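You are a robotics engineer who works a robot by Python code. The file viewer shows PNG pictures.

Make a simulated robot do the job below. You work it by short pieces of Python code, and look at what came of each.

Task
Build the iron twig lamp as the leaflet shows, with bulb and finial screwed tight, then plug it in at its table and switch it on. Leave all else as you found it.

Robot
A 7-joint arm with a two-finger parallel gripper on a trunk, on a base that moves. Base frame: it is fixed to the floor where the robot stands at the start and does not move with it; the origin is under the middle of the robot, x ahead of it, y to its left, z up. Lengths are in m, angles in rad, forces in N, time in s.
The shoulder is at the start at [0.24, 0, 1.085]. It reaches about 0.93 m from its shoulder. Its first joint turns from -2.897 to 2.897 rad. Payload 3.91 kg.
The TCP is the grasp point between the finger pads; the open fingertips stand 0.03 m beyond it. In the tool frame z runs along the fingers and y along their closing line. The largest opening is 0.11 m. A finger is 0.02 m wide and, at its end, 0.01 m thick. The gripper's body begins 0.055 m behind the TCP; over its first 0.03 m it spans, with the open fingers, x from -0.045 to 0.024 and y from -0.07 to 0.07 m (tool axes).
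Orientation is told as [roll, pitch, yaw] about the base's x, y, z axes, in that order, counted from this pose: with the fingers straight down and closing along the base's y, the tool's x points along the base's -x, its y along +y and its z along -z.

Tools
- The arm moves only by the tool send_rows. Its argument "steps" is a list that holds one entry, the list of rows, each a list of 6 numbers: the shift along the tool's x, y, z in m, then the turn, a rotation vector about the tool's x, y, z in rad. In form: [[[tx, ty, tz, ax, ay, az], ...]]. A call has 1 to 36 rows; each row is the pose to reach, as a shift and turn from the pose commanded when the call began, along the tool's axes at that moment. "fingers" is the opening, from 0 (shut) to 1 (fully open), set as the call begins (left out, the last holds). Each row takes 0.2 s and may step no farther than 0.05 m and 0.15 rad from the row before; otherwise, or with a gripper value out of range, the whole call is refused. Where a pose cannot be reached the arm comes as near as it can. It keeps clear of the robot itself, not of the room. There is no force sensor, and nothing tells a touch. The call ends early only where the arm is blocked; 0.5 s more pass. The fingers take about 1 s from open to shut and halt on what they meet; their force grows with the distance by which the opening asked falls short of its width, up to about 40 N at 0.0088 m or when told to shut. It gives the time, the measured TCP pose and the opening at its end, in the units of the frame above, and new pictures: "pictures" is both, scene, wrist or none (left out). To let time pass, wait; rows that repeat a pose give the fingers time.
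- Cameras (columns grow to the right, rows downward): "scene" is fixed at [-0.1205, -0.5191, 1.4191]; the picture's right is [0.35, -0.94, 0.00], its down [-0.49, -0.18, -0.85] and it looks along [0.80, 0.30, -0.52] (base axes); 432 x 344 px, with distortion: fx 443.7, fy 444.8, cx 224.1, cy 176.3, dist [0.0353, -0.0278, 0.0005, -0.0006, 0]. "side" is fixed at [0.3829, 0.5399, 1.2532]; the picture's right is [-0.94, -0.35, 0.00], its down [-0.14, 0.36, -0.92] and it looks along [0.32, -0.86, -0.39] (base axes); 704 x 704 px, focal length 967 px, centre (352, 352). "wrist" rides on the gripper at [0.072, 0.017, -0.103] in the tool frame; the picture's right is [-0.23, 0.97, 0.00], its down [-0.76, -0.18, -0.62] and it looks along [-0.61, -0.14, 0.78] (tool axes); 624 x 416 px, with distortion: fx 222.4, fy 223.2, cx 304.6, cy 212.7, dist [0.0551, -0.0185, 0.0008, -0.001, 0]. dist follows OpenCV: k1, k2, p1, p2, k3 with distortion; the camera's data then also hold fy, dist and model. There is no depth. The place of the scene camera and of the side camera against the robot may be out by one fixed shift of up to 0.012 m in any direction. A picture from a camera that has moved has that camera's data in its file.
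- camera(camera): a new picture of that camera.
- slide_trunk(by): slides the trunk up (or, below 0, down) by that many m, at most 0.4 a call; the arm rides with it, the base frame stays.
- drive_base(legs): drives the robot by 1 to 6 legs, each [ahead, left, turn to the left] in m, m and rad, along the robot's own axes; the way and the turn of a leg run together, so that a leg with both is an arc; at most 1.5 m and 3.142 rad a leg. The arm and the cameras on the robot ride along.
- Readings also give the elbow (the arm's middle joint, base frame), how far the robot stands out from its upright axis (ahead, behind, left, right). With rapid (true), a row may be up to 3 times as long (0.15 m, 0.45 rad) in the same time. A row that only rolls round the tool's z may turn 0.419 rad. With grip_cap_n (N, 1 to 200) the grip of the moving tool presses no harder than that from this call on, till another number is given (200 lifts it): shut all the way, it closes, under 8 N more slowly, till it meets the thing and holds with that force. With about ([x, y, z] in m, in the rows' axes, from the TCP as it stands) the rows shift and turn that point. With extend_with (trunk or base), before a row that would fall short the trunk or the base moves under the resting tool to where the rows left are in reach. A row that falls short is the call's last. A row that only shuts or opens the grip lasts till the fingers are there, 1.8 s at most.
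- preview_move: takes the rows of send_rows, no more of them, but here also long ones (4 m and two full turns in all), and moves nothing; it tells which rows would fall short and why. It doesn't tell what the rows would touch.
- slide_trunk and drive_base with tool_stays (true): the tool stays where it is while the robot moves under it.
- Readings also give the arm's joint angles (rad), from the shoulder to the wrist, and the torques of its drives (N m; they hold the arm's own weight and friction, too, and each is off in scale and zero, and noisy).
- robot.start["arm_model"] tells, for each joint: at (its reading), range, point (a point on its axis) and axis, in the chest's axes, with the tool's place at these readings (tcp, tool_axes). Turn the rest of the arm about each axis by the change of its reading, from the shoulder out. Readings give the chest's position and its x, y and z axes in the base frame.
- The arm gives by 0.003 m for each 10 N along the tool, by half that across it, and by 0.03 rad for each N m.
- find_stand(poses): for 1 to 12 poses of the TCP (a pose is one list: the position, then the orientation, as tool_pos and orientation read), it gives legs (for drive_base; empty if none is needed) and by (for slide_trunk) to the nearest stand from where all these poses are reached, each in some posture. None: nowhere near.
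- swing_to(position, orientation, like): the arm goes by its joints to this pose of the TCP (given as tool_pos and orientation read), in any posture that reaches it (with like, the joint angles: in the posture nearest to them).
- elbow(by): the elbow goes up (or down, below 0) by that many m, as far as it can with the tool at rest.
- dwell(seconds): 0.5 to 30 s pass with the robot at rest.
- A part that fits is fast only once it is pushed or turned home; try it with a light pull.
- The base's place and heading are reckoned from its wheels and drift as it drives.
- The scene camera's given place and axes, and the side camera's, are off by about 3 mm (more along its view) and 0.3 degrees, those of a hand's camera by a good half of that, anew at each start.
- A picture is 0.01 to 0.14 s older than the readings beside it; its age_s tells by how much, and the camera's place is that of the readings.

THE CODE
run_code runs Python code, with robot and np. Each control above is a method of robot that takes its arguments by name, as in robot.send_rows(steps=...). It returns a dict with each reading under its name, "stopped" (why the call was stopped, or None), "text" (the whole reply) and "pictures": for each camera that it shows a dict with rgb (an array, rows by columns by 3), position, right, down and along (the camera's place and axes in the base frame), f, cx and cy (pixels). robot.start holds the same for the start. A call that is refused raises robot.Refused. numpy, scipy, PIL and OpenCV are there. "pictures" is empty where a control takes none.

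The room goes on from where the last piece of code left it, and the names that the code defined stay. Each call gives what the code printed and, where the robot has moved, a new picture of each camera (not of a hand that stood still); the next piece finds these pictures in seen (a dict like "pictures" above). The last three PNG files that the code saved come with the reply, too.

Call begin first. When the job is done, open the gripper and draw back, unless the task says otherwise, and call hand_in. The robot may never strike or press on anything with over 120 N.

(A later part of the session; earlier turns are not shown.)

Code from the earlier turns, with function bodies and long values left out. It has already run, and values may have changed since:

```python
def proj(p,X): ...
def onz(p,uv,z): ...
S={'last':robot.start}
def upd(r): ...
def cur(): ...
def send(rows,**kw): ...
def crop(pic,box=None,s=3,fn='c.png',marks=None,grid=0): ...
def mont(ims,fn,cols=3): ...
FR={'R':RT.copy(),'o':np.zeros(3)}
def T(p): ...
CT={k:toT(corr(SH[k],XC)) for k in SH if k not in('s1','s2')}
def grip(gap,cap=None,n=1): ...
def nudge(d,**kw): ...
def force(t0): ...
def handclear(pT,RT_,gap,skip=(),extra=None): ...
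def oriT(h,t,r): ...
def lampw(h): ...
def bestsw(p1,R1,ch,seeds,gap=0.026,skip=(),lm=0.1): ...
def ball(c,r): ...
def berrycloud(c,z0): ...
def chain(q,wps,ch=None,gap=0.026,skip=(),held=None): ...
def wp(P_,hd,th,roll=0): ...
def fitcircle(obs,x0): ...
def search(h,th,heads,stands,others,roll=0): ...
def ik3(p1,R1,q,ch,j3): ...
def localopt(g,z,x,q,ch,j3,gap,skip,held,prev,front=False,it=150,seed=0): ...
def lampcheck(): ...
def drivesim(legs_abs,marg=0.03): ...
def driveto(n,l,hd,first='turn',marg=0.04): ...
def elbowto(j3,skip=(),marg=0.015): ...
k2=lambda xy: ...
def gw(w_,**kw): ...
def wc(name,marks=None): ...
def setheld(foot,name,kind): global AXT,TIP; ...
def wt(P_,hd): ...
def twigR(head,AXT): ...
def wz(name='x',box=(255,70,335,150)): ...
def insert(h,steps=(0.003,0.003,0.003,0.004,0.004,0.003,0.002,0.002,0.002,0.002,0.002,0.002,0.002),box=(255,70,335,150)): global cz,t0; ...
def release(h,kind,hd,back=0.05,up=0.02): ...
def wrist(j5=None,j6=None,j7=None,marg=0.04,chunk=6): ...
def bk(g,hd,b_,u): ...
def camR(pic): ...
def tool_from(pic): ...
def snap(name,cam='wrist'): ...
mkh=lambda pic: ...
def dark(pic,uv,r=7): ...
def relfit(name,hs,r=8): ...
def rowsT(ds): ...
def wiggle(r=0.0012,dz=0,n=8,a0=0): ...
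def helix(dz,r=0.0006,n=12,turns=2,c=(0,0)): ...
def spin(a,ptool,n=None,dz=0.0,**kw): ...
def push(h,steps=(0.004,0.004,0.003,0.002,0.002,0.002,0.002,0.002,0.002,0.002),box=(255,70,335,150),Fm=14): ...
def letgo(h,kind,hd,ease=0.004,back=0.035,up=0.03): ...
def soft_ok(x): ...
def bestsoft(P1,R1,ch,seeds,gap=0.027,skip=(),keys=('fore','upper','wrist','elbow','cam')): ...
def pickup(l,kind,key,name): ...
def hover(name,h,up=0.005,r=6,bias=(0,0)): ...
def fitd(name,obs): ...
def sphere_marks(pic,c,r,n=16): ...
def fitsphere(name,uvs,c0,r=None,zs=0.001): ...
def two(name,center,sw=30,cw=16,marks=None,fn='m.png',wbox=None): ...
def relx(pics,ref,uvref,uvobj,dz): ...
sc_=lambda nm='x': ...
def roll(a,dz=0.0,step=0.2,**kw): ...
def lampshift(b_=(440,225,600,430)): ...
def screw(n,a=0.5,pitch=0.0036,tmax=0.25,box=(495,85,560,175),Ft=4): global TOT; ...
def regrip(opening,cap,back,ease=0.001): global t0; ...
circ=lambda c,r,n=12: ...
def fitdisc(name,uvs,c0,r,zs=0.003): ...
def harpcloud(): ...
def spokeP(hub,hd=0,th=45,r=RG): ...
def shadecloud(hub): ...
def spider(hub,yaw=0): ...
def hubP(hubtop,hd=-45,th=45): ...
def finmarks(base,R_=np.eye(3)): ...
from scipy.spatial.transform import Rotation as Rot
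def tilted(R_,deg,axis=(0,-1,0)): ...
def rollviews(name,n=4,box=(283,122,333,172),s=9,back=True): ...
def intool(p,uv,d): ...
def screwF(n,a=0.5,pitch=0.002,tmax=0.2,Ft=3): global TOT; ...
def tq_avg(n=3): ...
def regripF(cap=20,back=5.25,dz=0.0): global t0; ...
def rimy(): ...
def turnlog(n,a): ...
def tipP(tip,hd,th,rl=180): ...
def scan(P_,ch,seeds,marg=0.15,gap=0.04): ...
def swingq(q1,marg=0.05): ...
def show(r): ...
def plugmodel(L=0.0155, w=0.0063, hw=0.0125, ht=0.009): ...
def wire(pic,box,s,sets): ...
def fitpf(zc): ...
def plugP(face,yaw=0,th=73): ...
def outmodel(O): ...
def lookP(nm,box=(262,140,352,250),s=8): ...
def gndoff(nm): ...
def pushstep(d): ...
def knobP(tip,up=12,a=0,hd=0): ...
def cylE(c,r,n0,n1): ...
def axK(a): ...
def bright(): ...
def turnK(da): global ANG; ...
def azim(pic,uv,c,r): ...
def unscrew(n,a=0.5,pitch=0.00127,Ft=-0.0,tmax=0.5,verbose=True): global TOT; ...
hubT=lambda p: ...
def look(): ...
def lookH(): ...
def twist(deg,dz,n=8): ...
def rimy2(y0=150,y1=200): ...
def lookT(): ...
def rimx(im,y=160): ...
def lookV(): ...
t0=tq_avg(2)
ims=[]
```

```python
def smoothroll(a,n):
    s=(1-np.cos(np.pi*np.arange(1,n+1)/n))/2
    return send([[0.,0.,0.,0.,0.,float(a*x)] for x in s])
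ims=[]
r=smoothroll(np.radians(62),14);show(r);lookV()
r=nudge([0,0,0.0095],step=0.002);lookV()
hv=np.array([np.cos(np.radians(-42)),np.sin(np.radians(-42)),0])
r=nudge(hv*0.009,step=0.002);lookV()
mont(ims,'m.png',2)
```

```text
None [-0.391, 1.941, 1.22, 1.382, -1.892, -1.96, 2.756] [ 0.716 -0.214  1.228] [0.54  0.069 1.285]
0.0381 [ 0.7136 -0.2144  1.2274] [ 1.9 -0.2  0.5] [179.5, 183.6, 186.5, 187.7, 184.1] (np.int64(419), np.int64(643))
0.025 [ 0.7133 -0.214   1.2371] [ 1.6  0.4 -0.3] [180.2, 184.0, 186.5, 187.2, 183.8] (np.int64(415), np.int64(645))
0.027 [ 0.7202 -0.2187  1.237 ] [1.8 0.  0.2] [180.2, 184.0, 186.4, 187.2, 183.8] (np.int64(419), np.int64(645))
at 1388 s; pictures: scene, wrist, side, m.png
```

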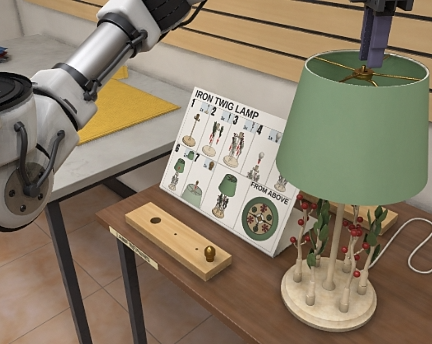

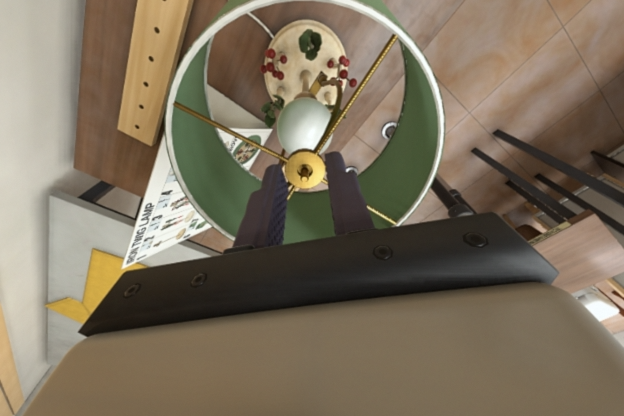

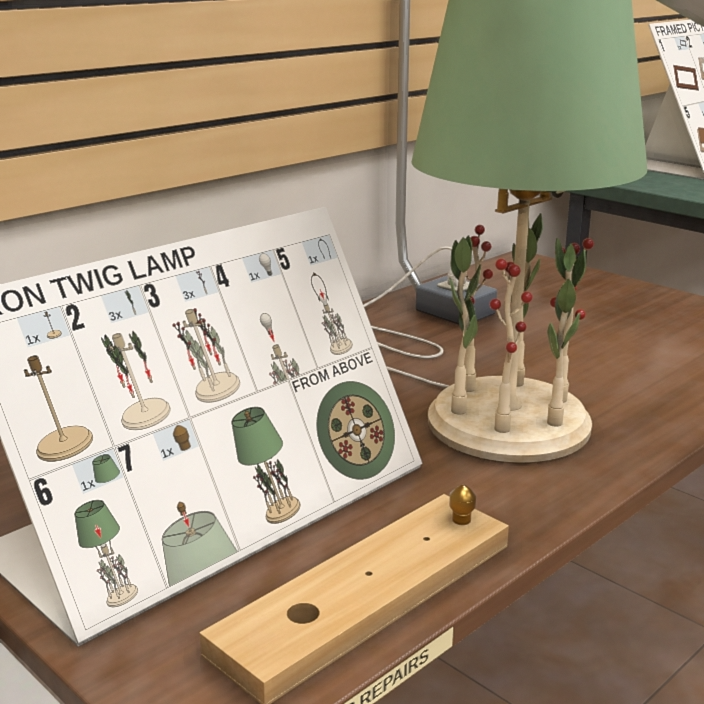

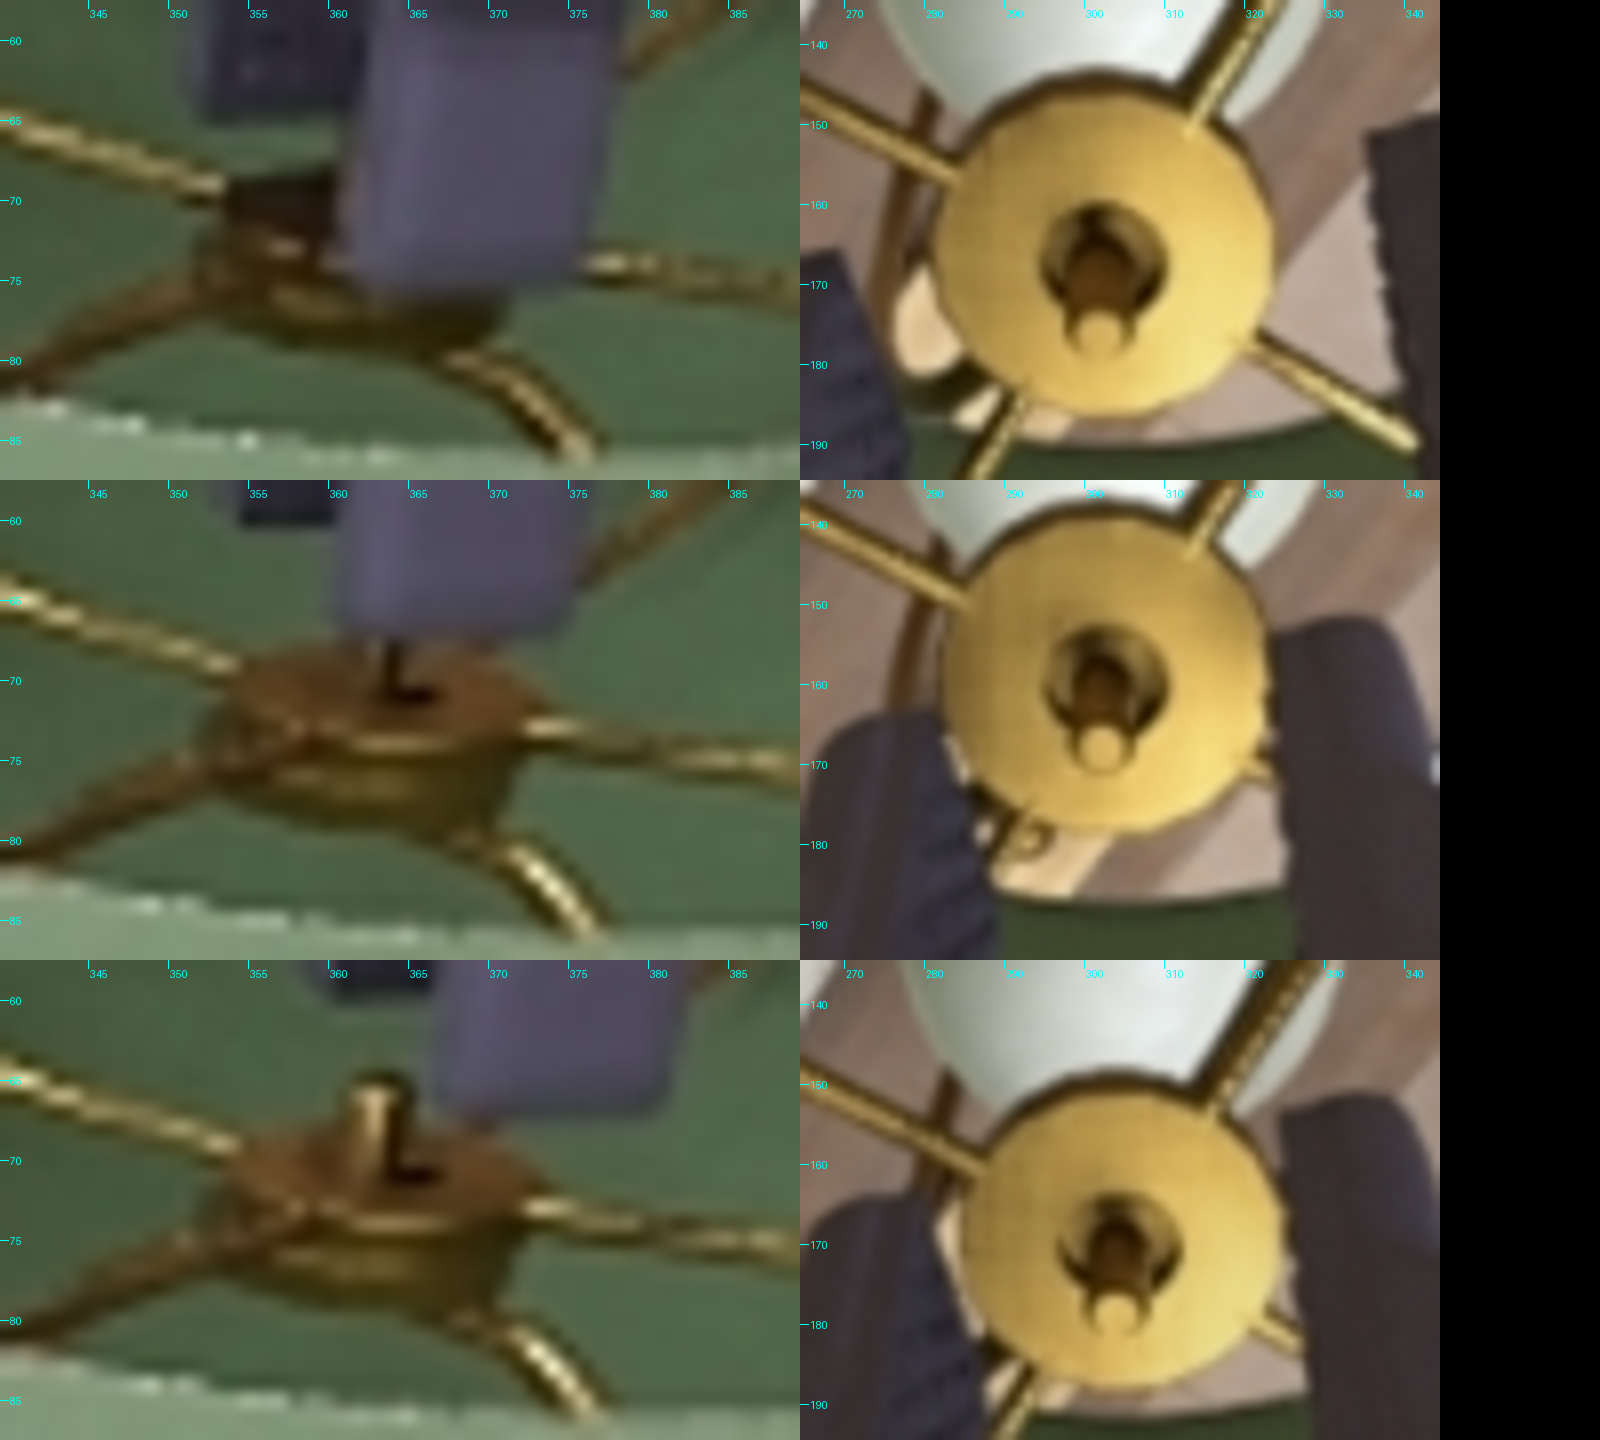

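```python
r=grip(0.036,n=3);print(r['finger_gap']);upd(robot.dwell(seconds=2));print(S['last']['finger_gap'])
r=nudge(-hv*0.009+[0,0,-0.0135],step=0.003)
p=snap('hv1');pt,Rt=p['toolT'];print(pt,Rt[:,2],S['last']['finger_gap'])
ax=np.r_[pt[:2]+Rt[:2,2]*0.03,1.1935]
s_=snap('x3','scene')
mont([crop(p,(265,130,345,210),11,None,proj(p,spider(ax,np.radians(3))),10),crop(s_,(335,40,395,100),15,None,None,5)],'m.png',2)
```

```text
0.0361
0.0361
[ 0.7123 -0.2134  1.2225] [ 0.0045 -0.001  -1.    ] 0.0361
at 1393 s; pictures: scene, wrist, side, m.png
```

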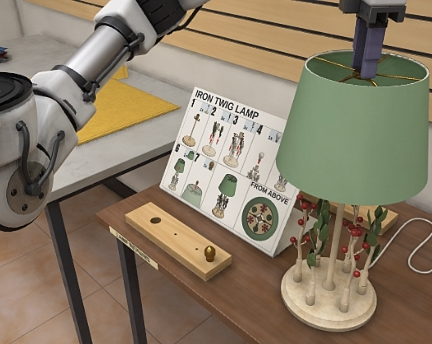

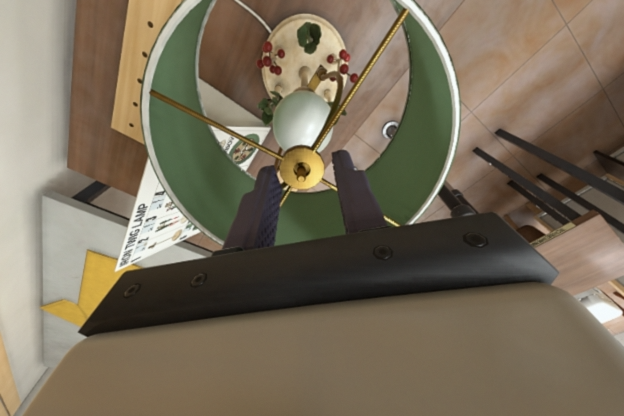

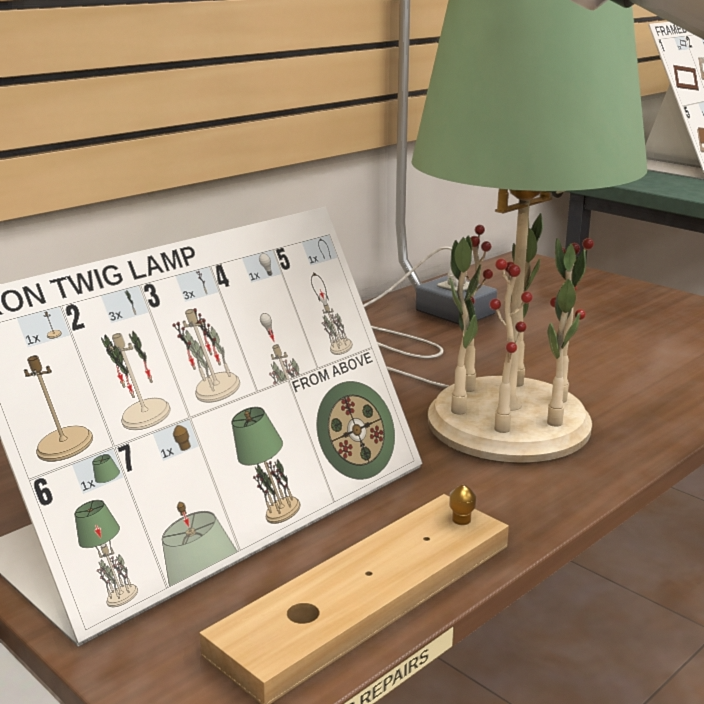

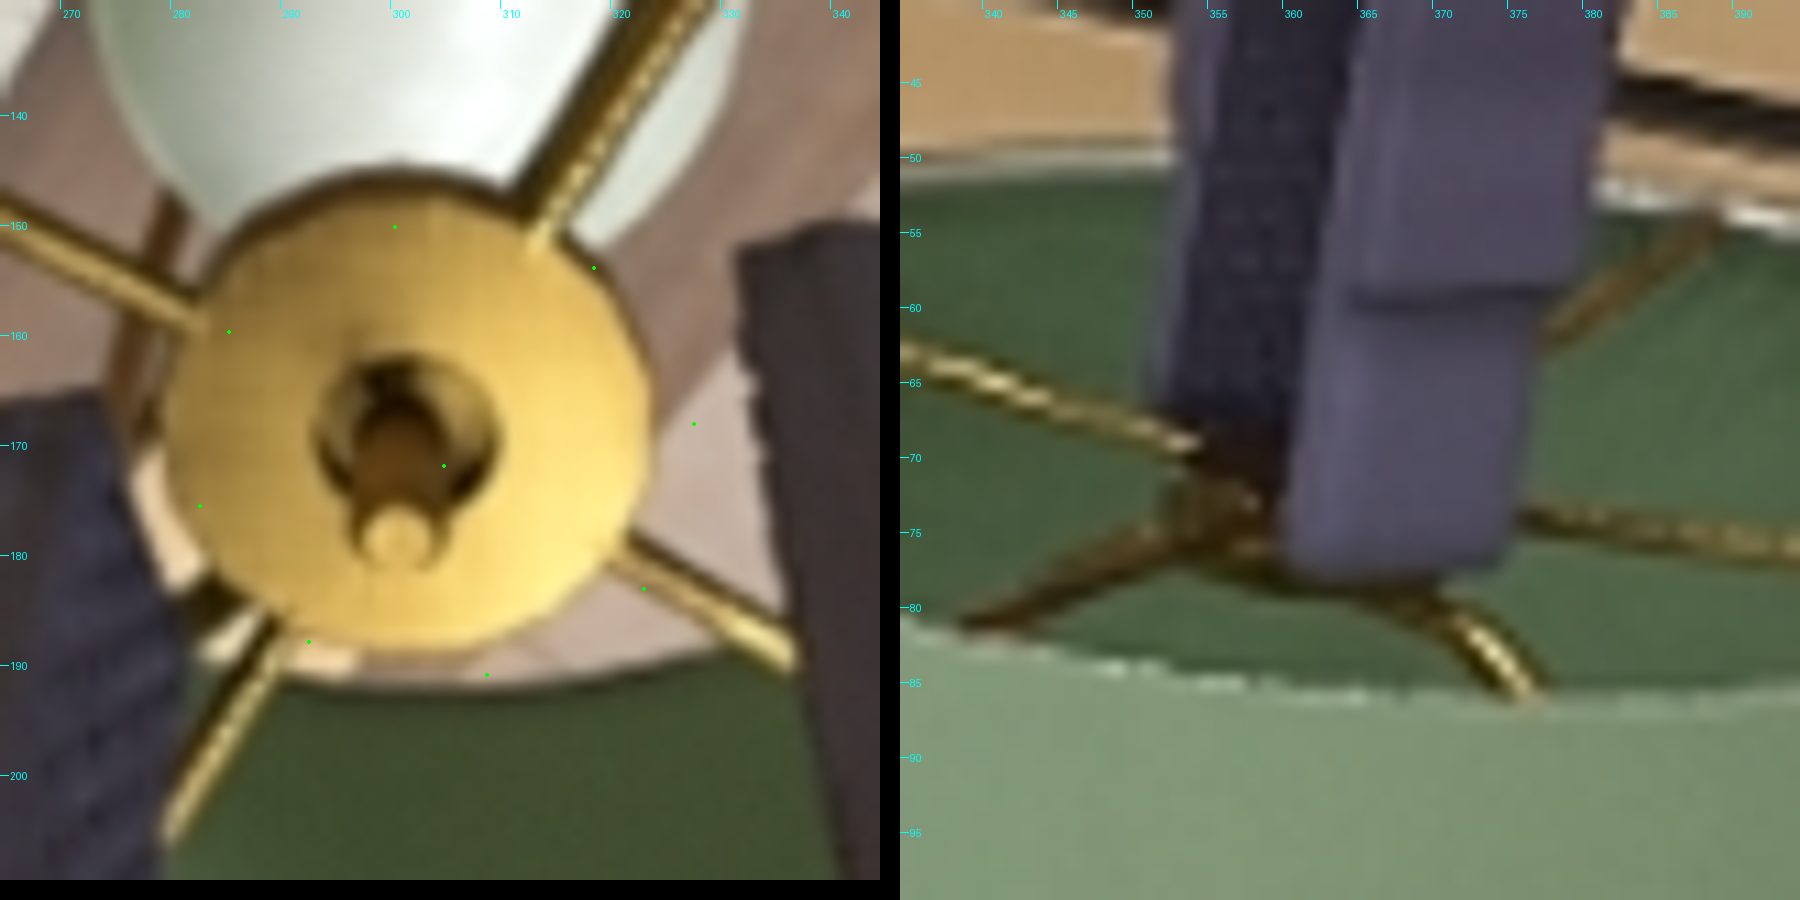

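```python
p=CT['hv1'];X=onz(p,np.array([301.2,168.6]),1.1935);d=X-ax;print(d)
ims=[]
r=nudge([d[0],d[1],0]);r=nudge([0,0,-0.003]);t0=tq_avg(2)
for i in range(5):
    r=grip(0,cap=3,n=4);g=r['finger_gap'];lookV()
    if g<0.02895: break
    grip(0.035,n=2);nudge([0,0,0.0006])
mont(ims[-6:],'m.png',2)
```

```text
[ 0.0033 -0.0006  0.    ]
0.0286 [ 0.7168 -0.2139  1.2203] [-0.1 -0.   0.5] [179.2, 183.4, 186.2, 187.0, 183.1] (np.int64(419), np.int64(641))
at 1398 s; pictures: scene, wrist, side, m.png
```

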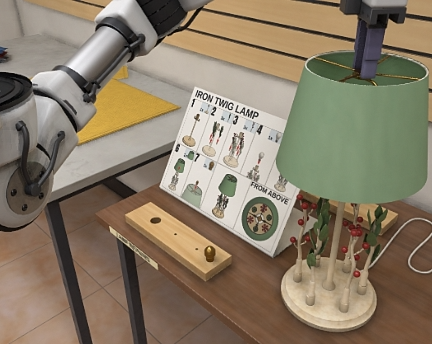

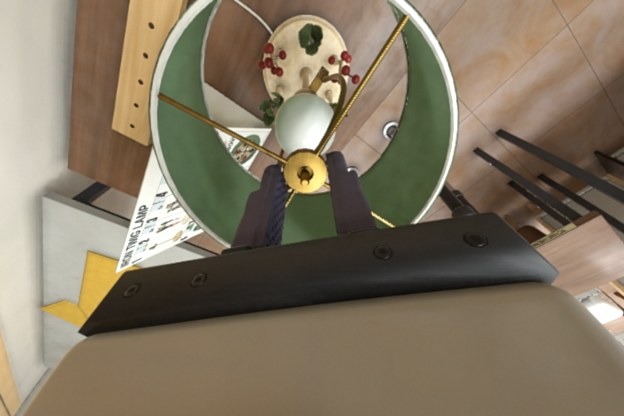

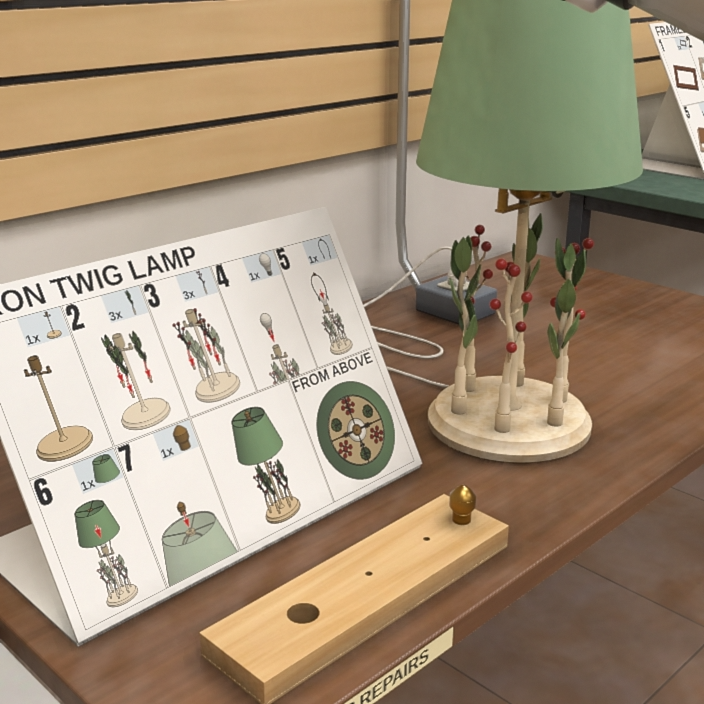

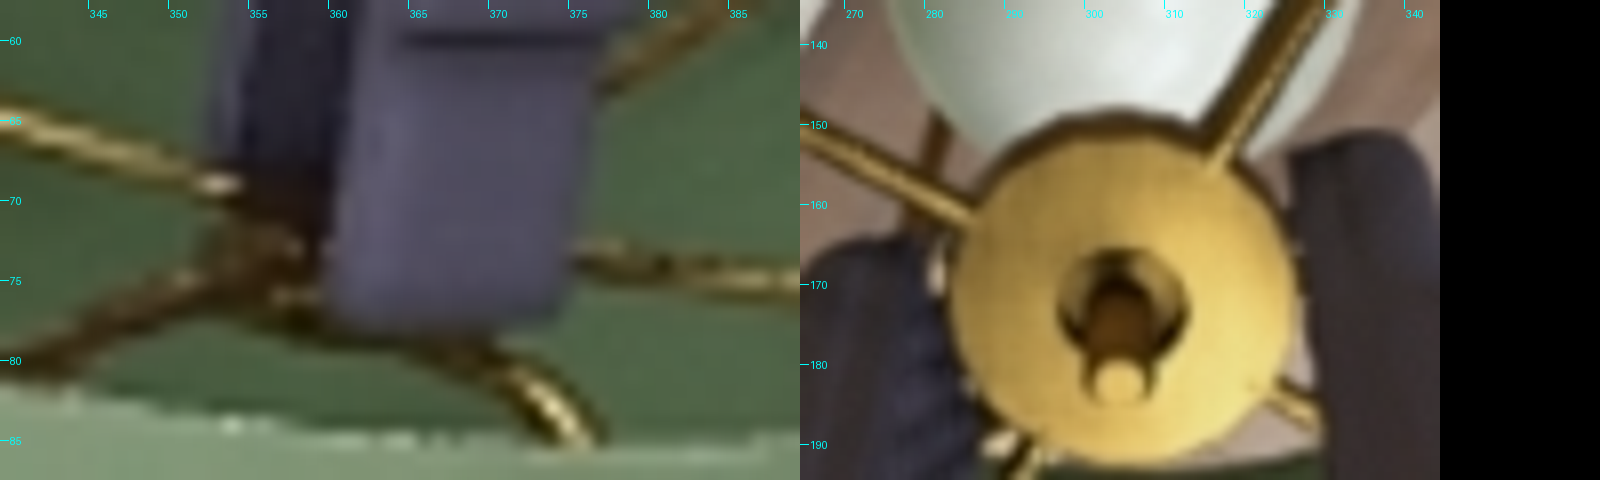

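```python
ims=[]
r=nudge([0,0,0.005],step=0.0015);lookV()
if 0.0255<S['last']['finger_gap']<0.029 and rimy2()[2]<183:
    r=nudge([0,0,0.011],step=0.003);lookV()
ims.append(crop(CT['x'],(488,165,568,215),9,None,None,10))
mont(ims,'m.png',2)
```

```text
0.0279 [ 0.7171 -0.2131  1.225 ] [-0.3  0.2 -1.7] [175.3, 179.5, 182.4, 183.3, 179.3] (np.int64(421), np.int64(639))
0.0279 [ 0.7168 -0.2133  1.2359] [-0.7  0.2 -0.9] [163.4, 167.5, 170.4, 171.1, 167.6] (np.int64(443), np.int64(637))
at 1400 s; pictures: scene, wrist, side, m.png
```

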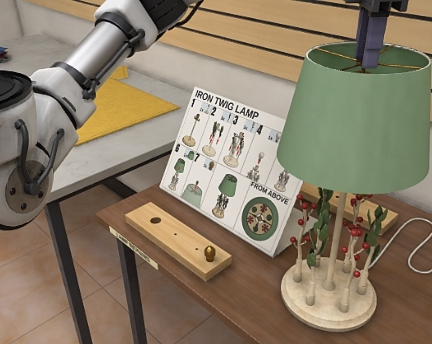

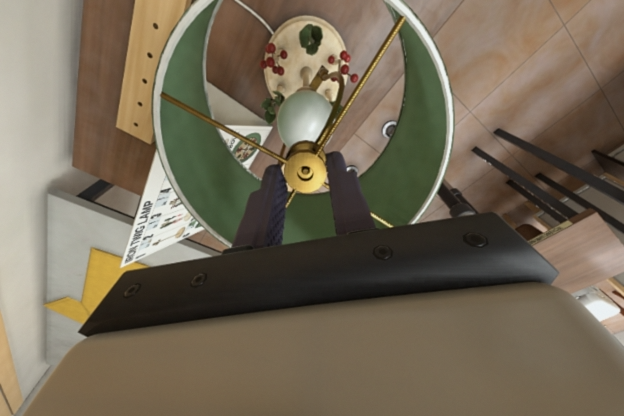

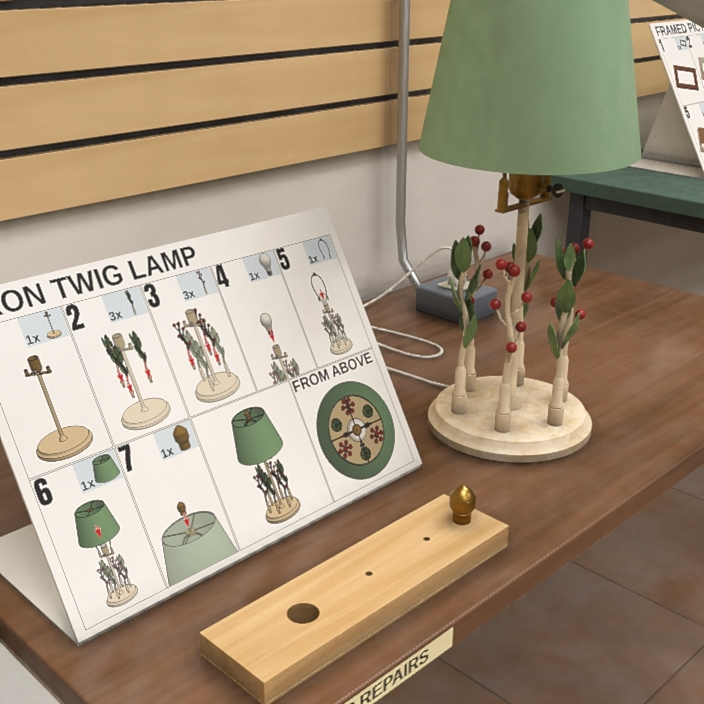

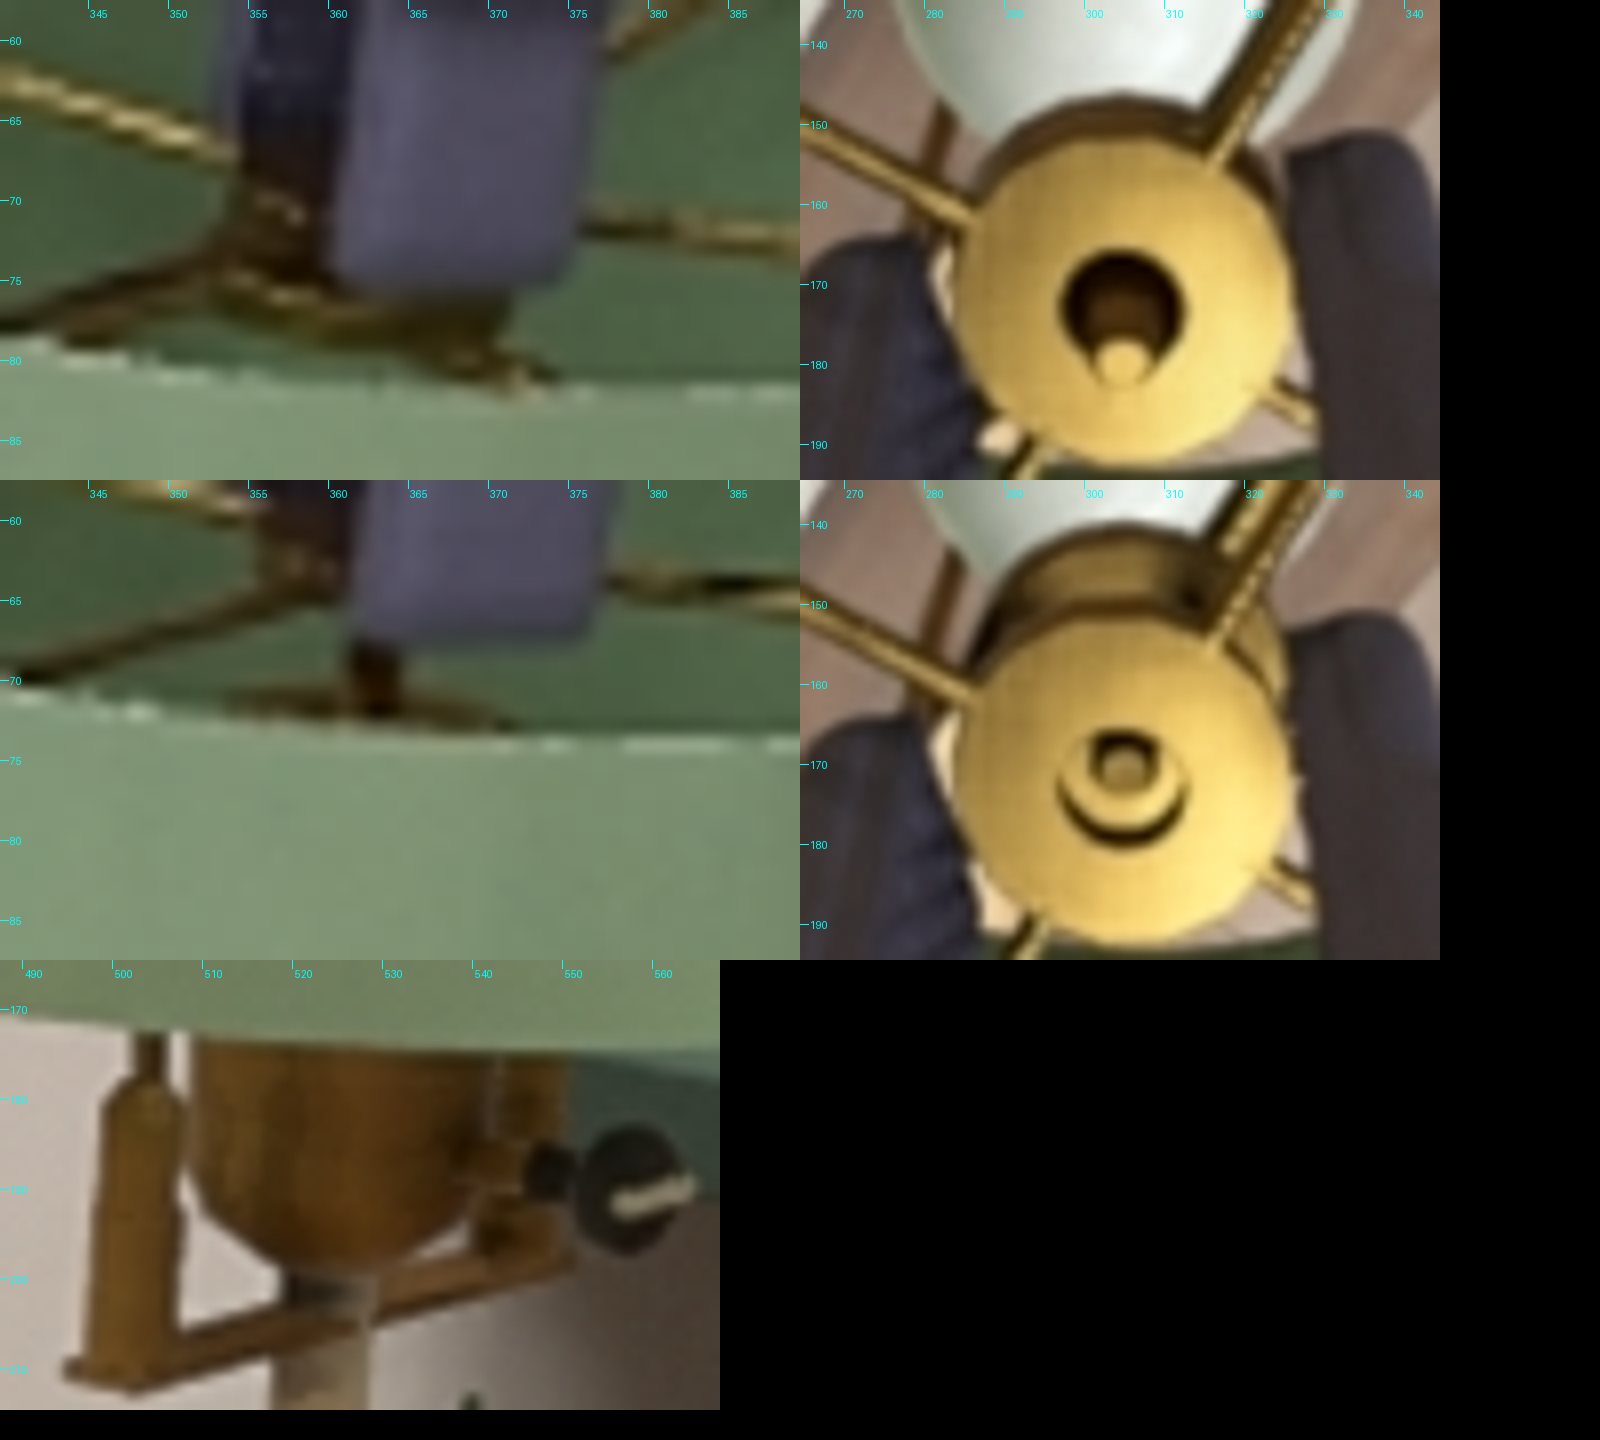

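```python
def tiltabout(deg,pt,shift=(0,0,0),n=6):
    p,R=cur();axis=R.T@(FR['R']@np.array([hv[1],-hv[0],0]));v=R.T@(FR['R']@np.array(shift,float))
    s=(1-np.cos(np.pi*np.arange(1,n+1)/n))/2
    return send([list(map(float,np.r_[v*x,axis*np.radians(deg)*x])) for x in s],about=[float(x) for x in pt])
print(np.round(Rot.from_rotvec(np.radians(5)*np.array([hv[1],-hv[0],0])).as_matrix()@oriT(-42,0,180)-oriT(-42,5,180),4))
ims=[]
r=tiltabout(5,[0.009,0,0.031],-hv*0.011,8);t0=tq_avg(1);lookV()
for i in range(6):
    r=nudge([0,0,-0.0007]);F=force(t0)[0];print(np.round(T(r['tool_pos']),4),F,r['finger_gap'])
    if F[2]>1.5: break
lookV()
mont(ims,'m.png',2)
```

```text
[[-0.  0.  0.]
 [ 0.  0.  0.]
 [ 0.  0.  0.]]
0.0274 [ 0.7071 -0.2057  1.2358] [0. 0. 0.] [165.2, 170.2, 173.5, 174.9, 171.2] (np.int64(440), np.int64(640))
[ 0.7085 -0.2052  1.2369] [-0.1 -0.1  1.5] 0.0273
[ 0.708  -0.2054  1.2343] [ 0.2 -0.2  1.3] 0.0273
[ 0.7079 -0.2042  1.2341] [ 0.4 -0.6 -0.1] 0.0273
[ 0.7079 -0.2042  1.2341] [ 0.  -0.3  1.6] 0.0274
0.0274 [ 0.7063 -0.2055  1.2341] [ 0.  -0.3  1.6] [168.0, 172.9, 176.3, 177.7, 173.7] (np.int64(434), np.int64(641))
at 1404 s; pictures: scene, wrist, side, m.png
```

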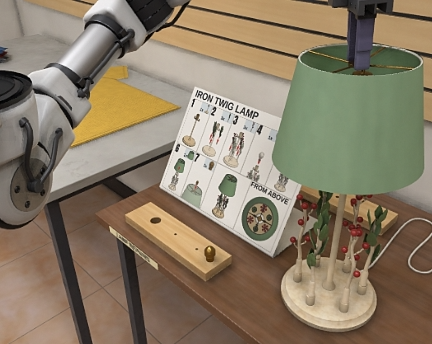

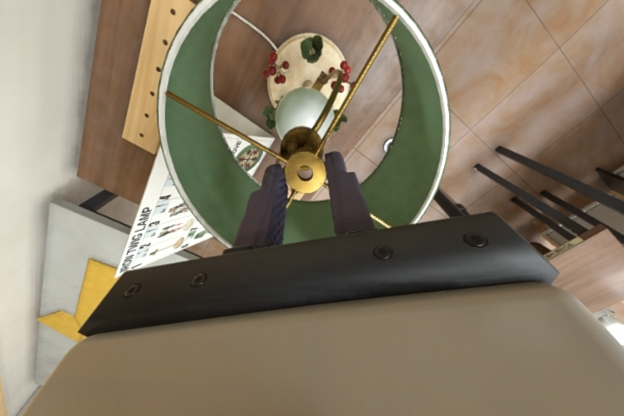

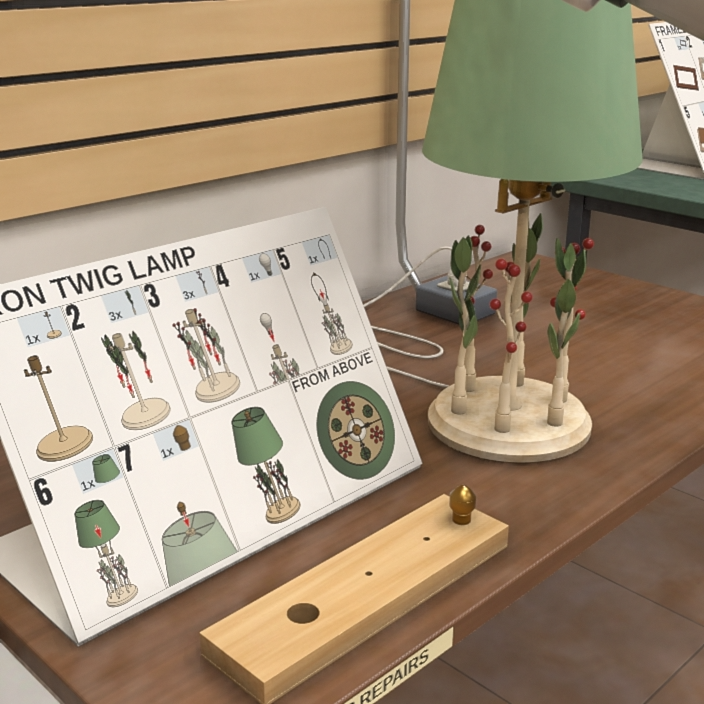

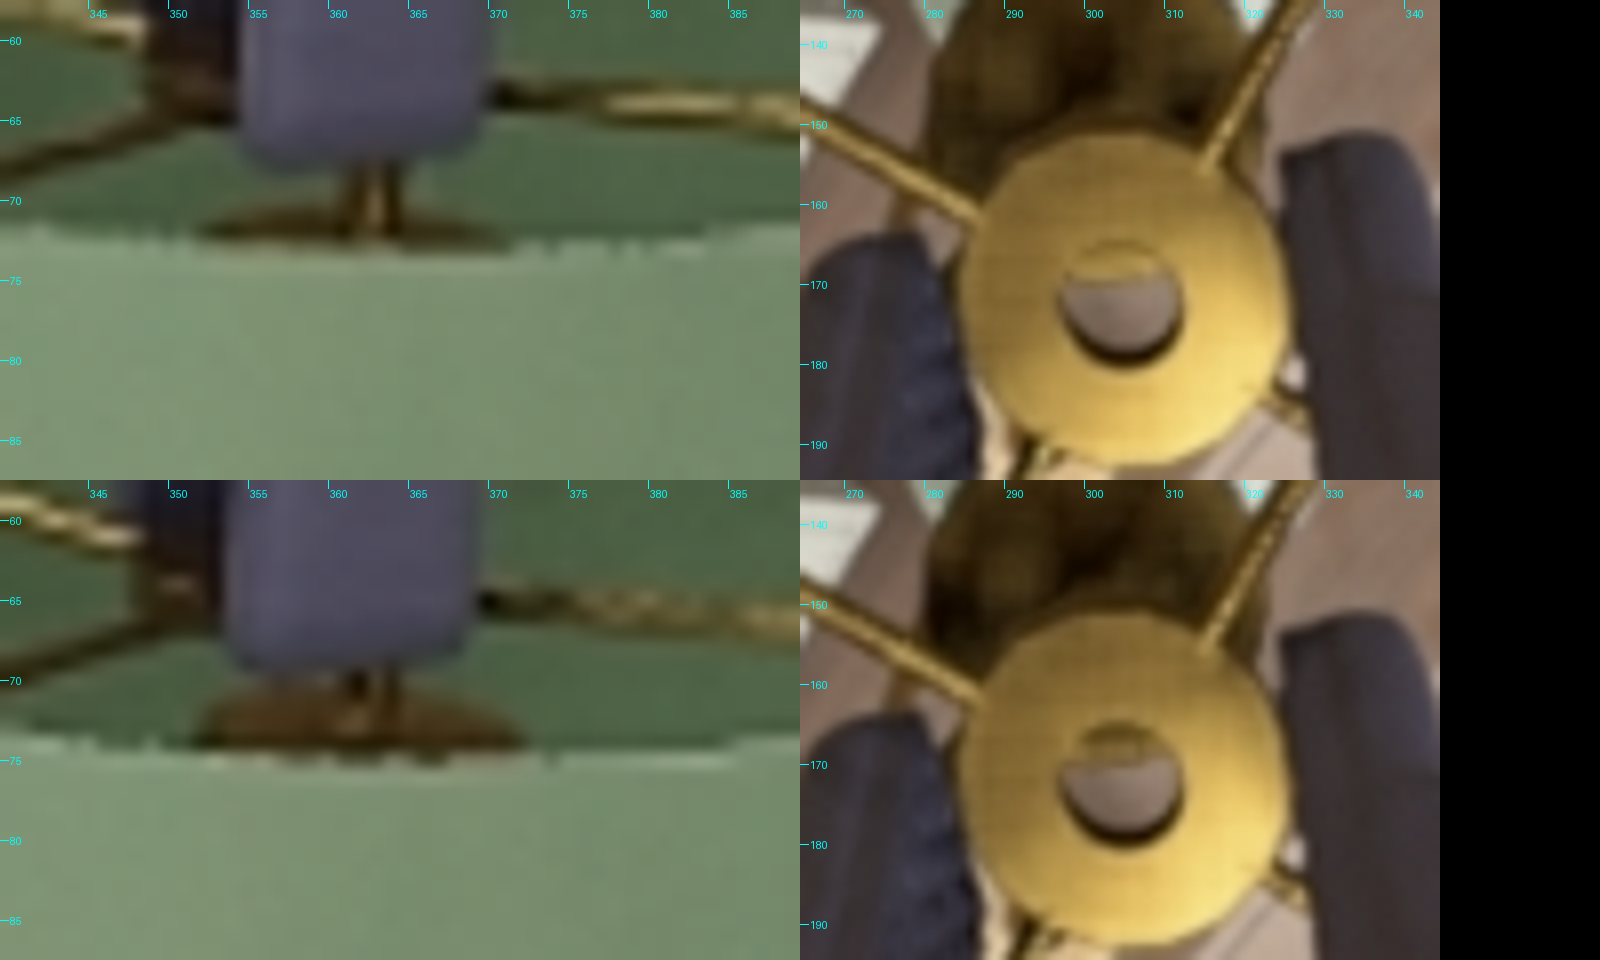

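```python
ims=[]
yv=FR['R'].T@cur()[1][:,1];nudge(-yv*0.0017)
for i in range(5):
    r=nudge([0,0,-0.0006]);F=force(t0)[0];snap('x','side');print(np.round(T(r['tool_pos']),4),F,r['finger_gap'],rimy2())
    if F[2]>2.4: break
lookV()
mont(ims,'m.png',2)
```

```text
[ 0.708  -0.2043  1.2328] [-0.9 -1.3  2.1] 0.0272 [171.5, 178.4, 183.1, 183.8, 186.9]
[ 0.708  -0.2043  1.2327] [-0.9 -2.3  3.9] 0.0272 [171.5, 178.5, 183.3, 183.9, 187.0]
0.0272 [ 0.7079 -0.2046  1.2333] [-0.9 -2.3  3.9] [172.0, 178.5, 183.3, 183.9, 187.0] (np.int64(431), np.int64(635))
at 1405 s; pictures: scene, wrist, side, m.png
```

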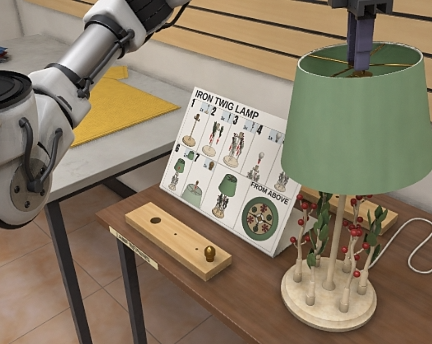

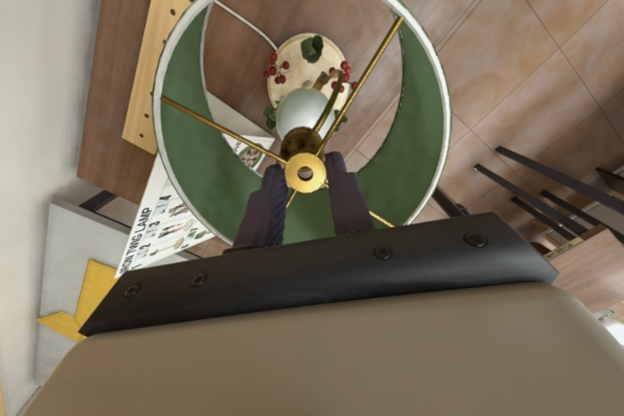

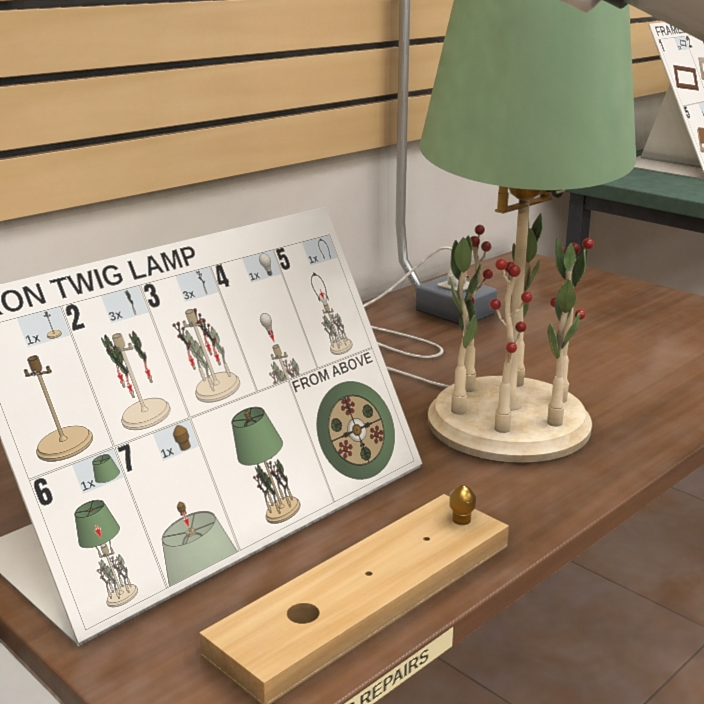

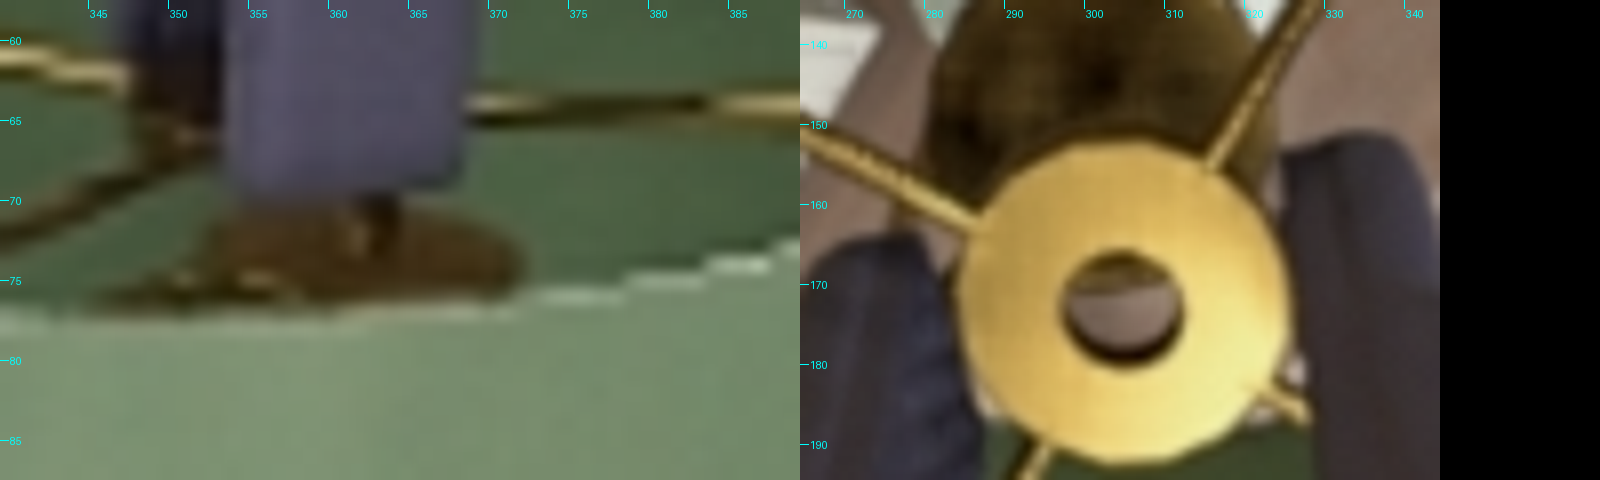

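```python
ims=[]
r=grip(0.04,n=2);lookV()
for i in range(2):
    upd(robot.dwell(seconds=1.3));lookV()
mont(ims,'m.png',2)
```

```text
0.0402 [ 0.7082 -0.2027  1.2309] [-0.1  0.2  0.3] [168.2, 171.5, 173.6, 173.9, 171.4] (np.int64(426), np.int64(652))
0.0402 [ 0.708  -0.2028  1.231 ] [ 0.6 -0.4  1.8] [176.2, 181.6, 185.4, 185.1, 187.0] (np.int64(421), np.int64(645))
0.0402 [ 0.7081 -0.2027  1.231 ] [ 0.2 -0.1  1.7] [174.5, 179.9, 183.4, 183.8, 187.0] (np.int64(421), np.int64(646))
at 1408 s; pictures: scene, wrist, side, m.png
```

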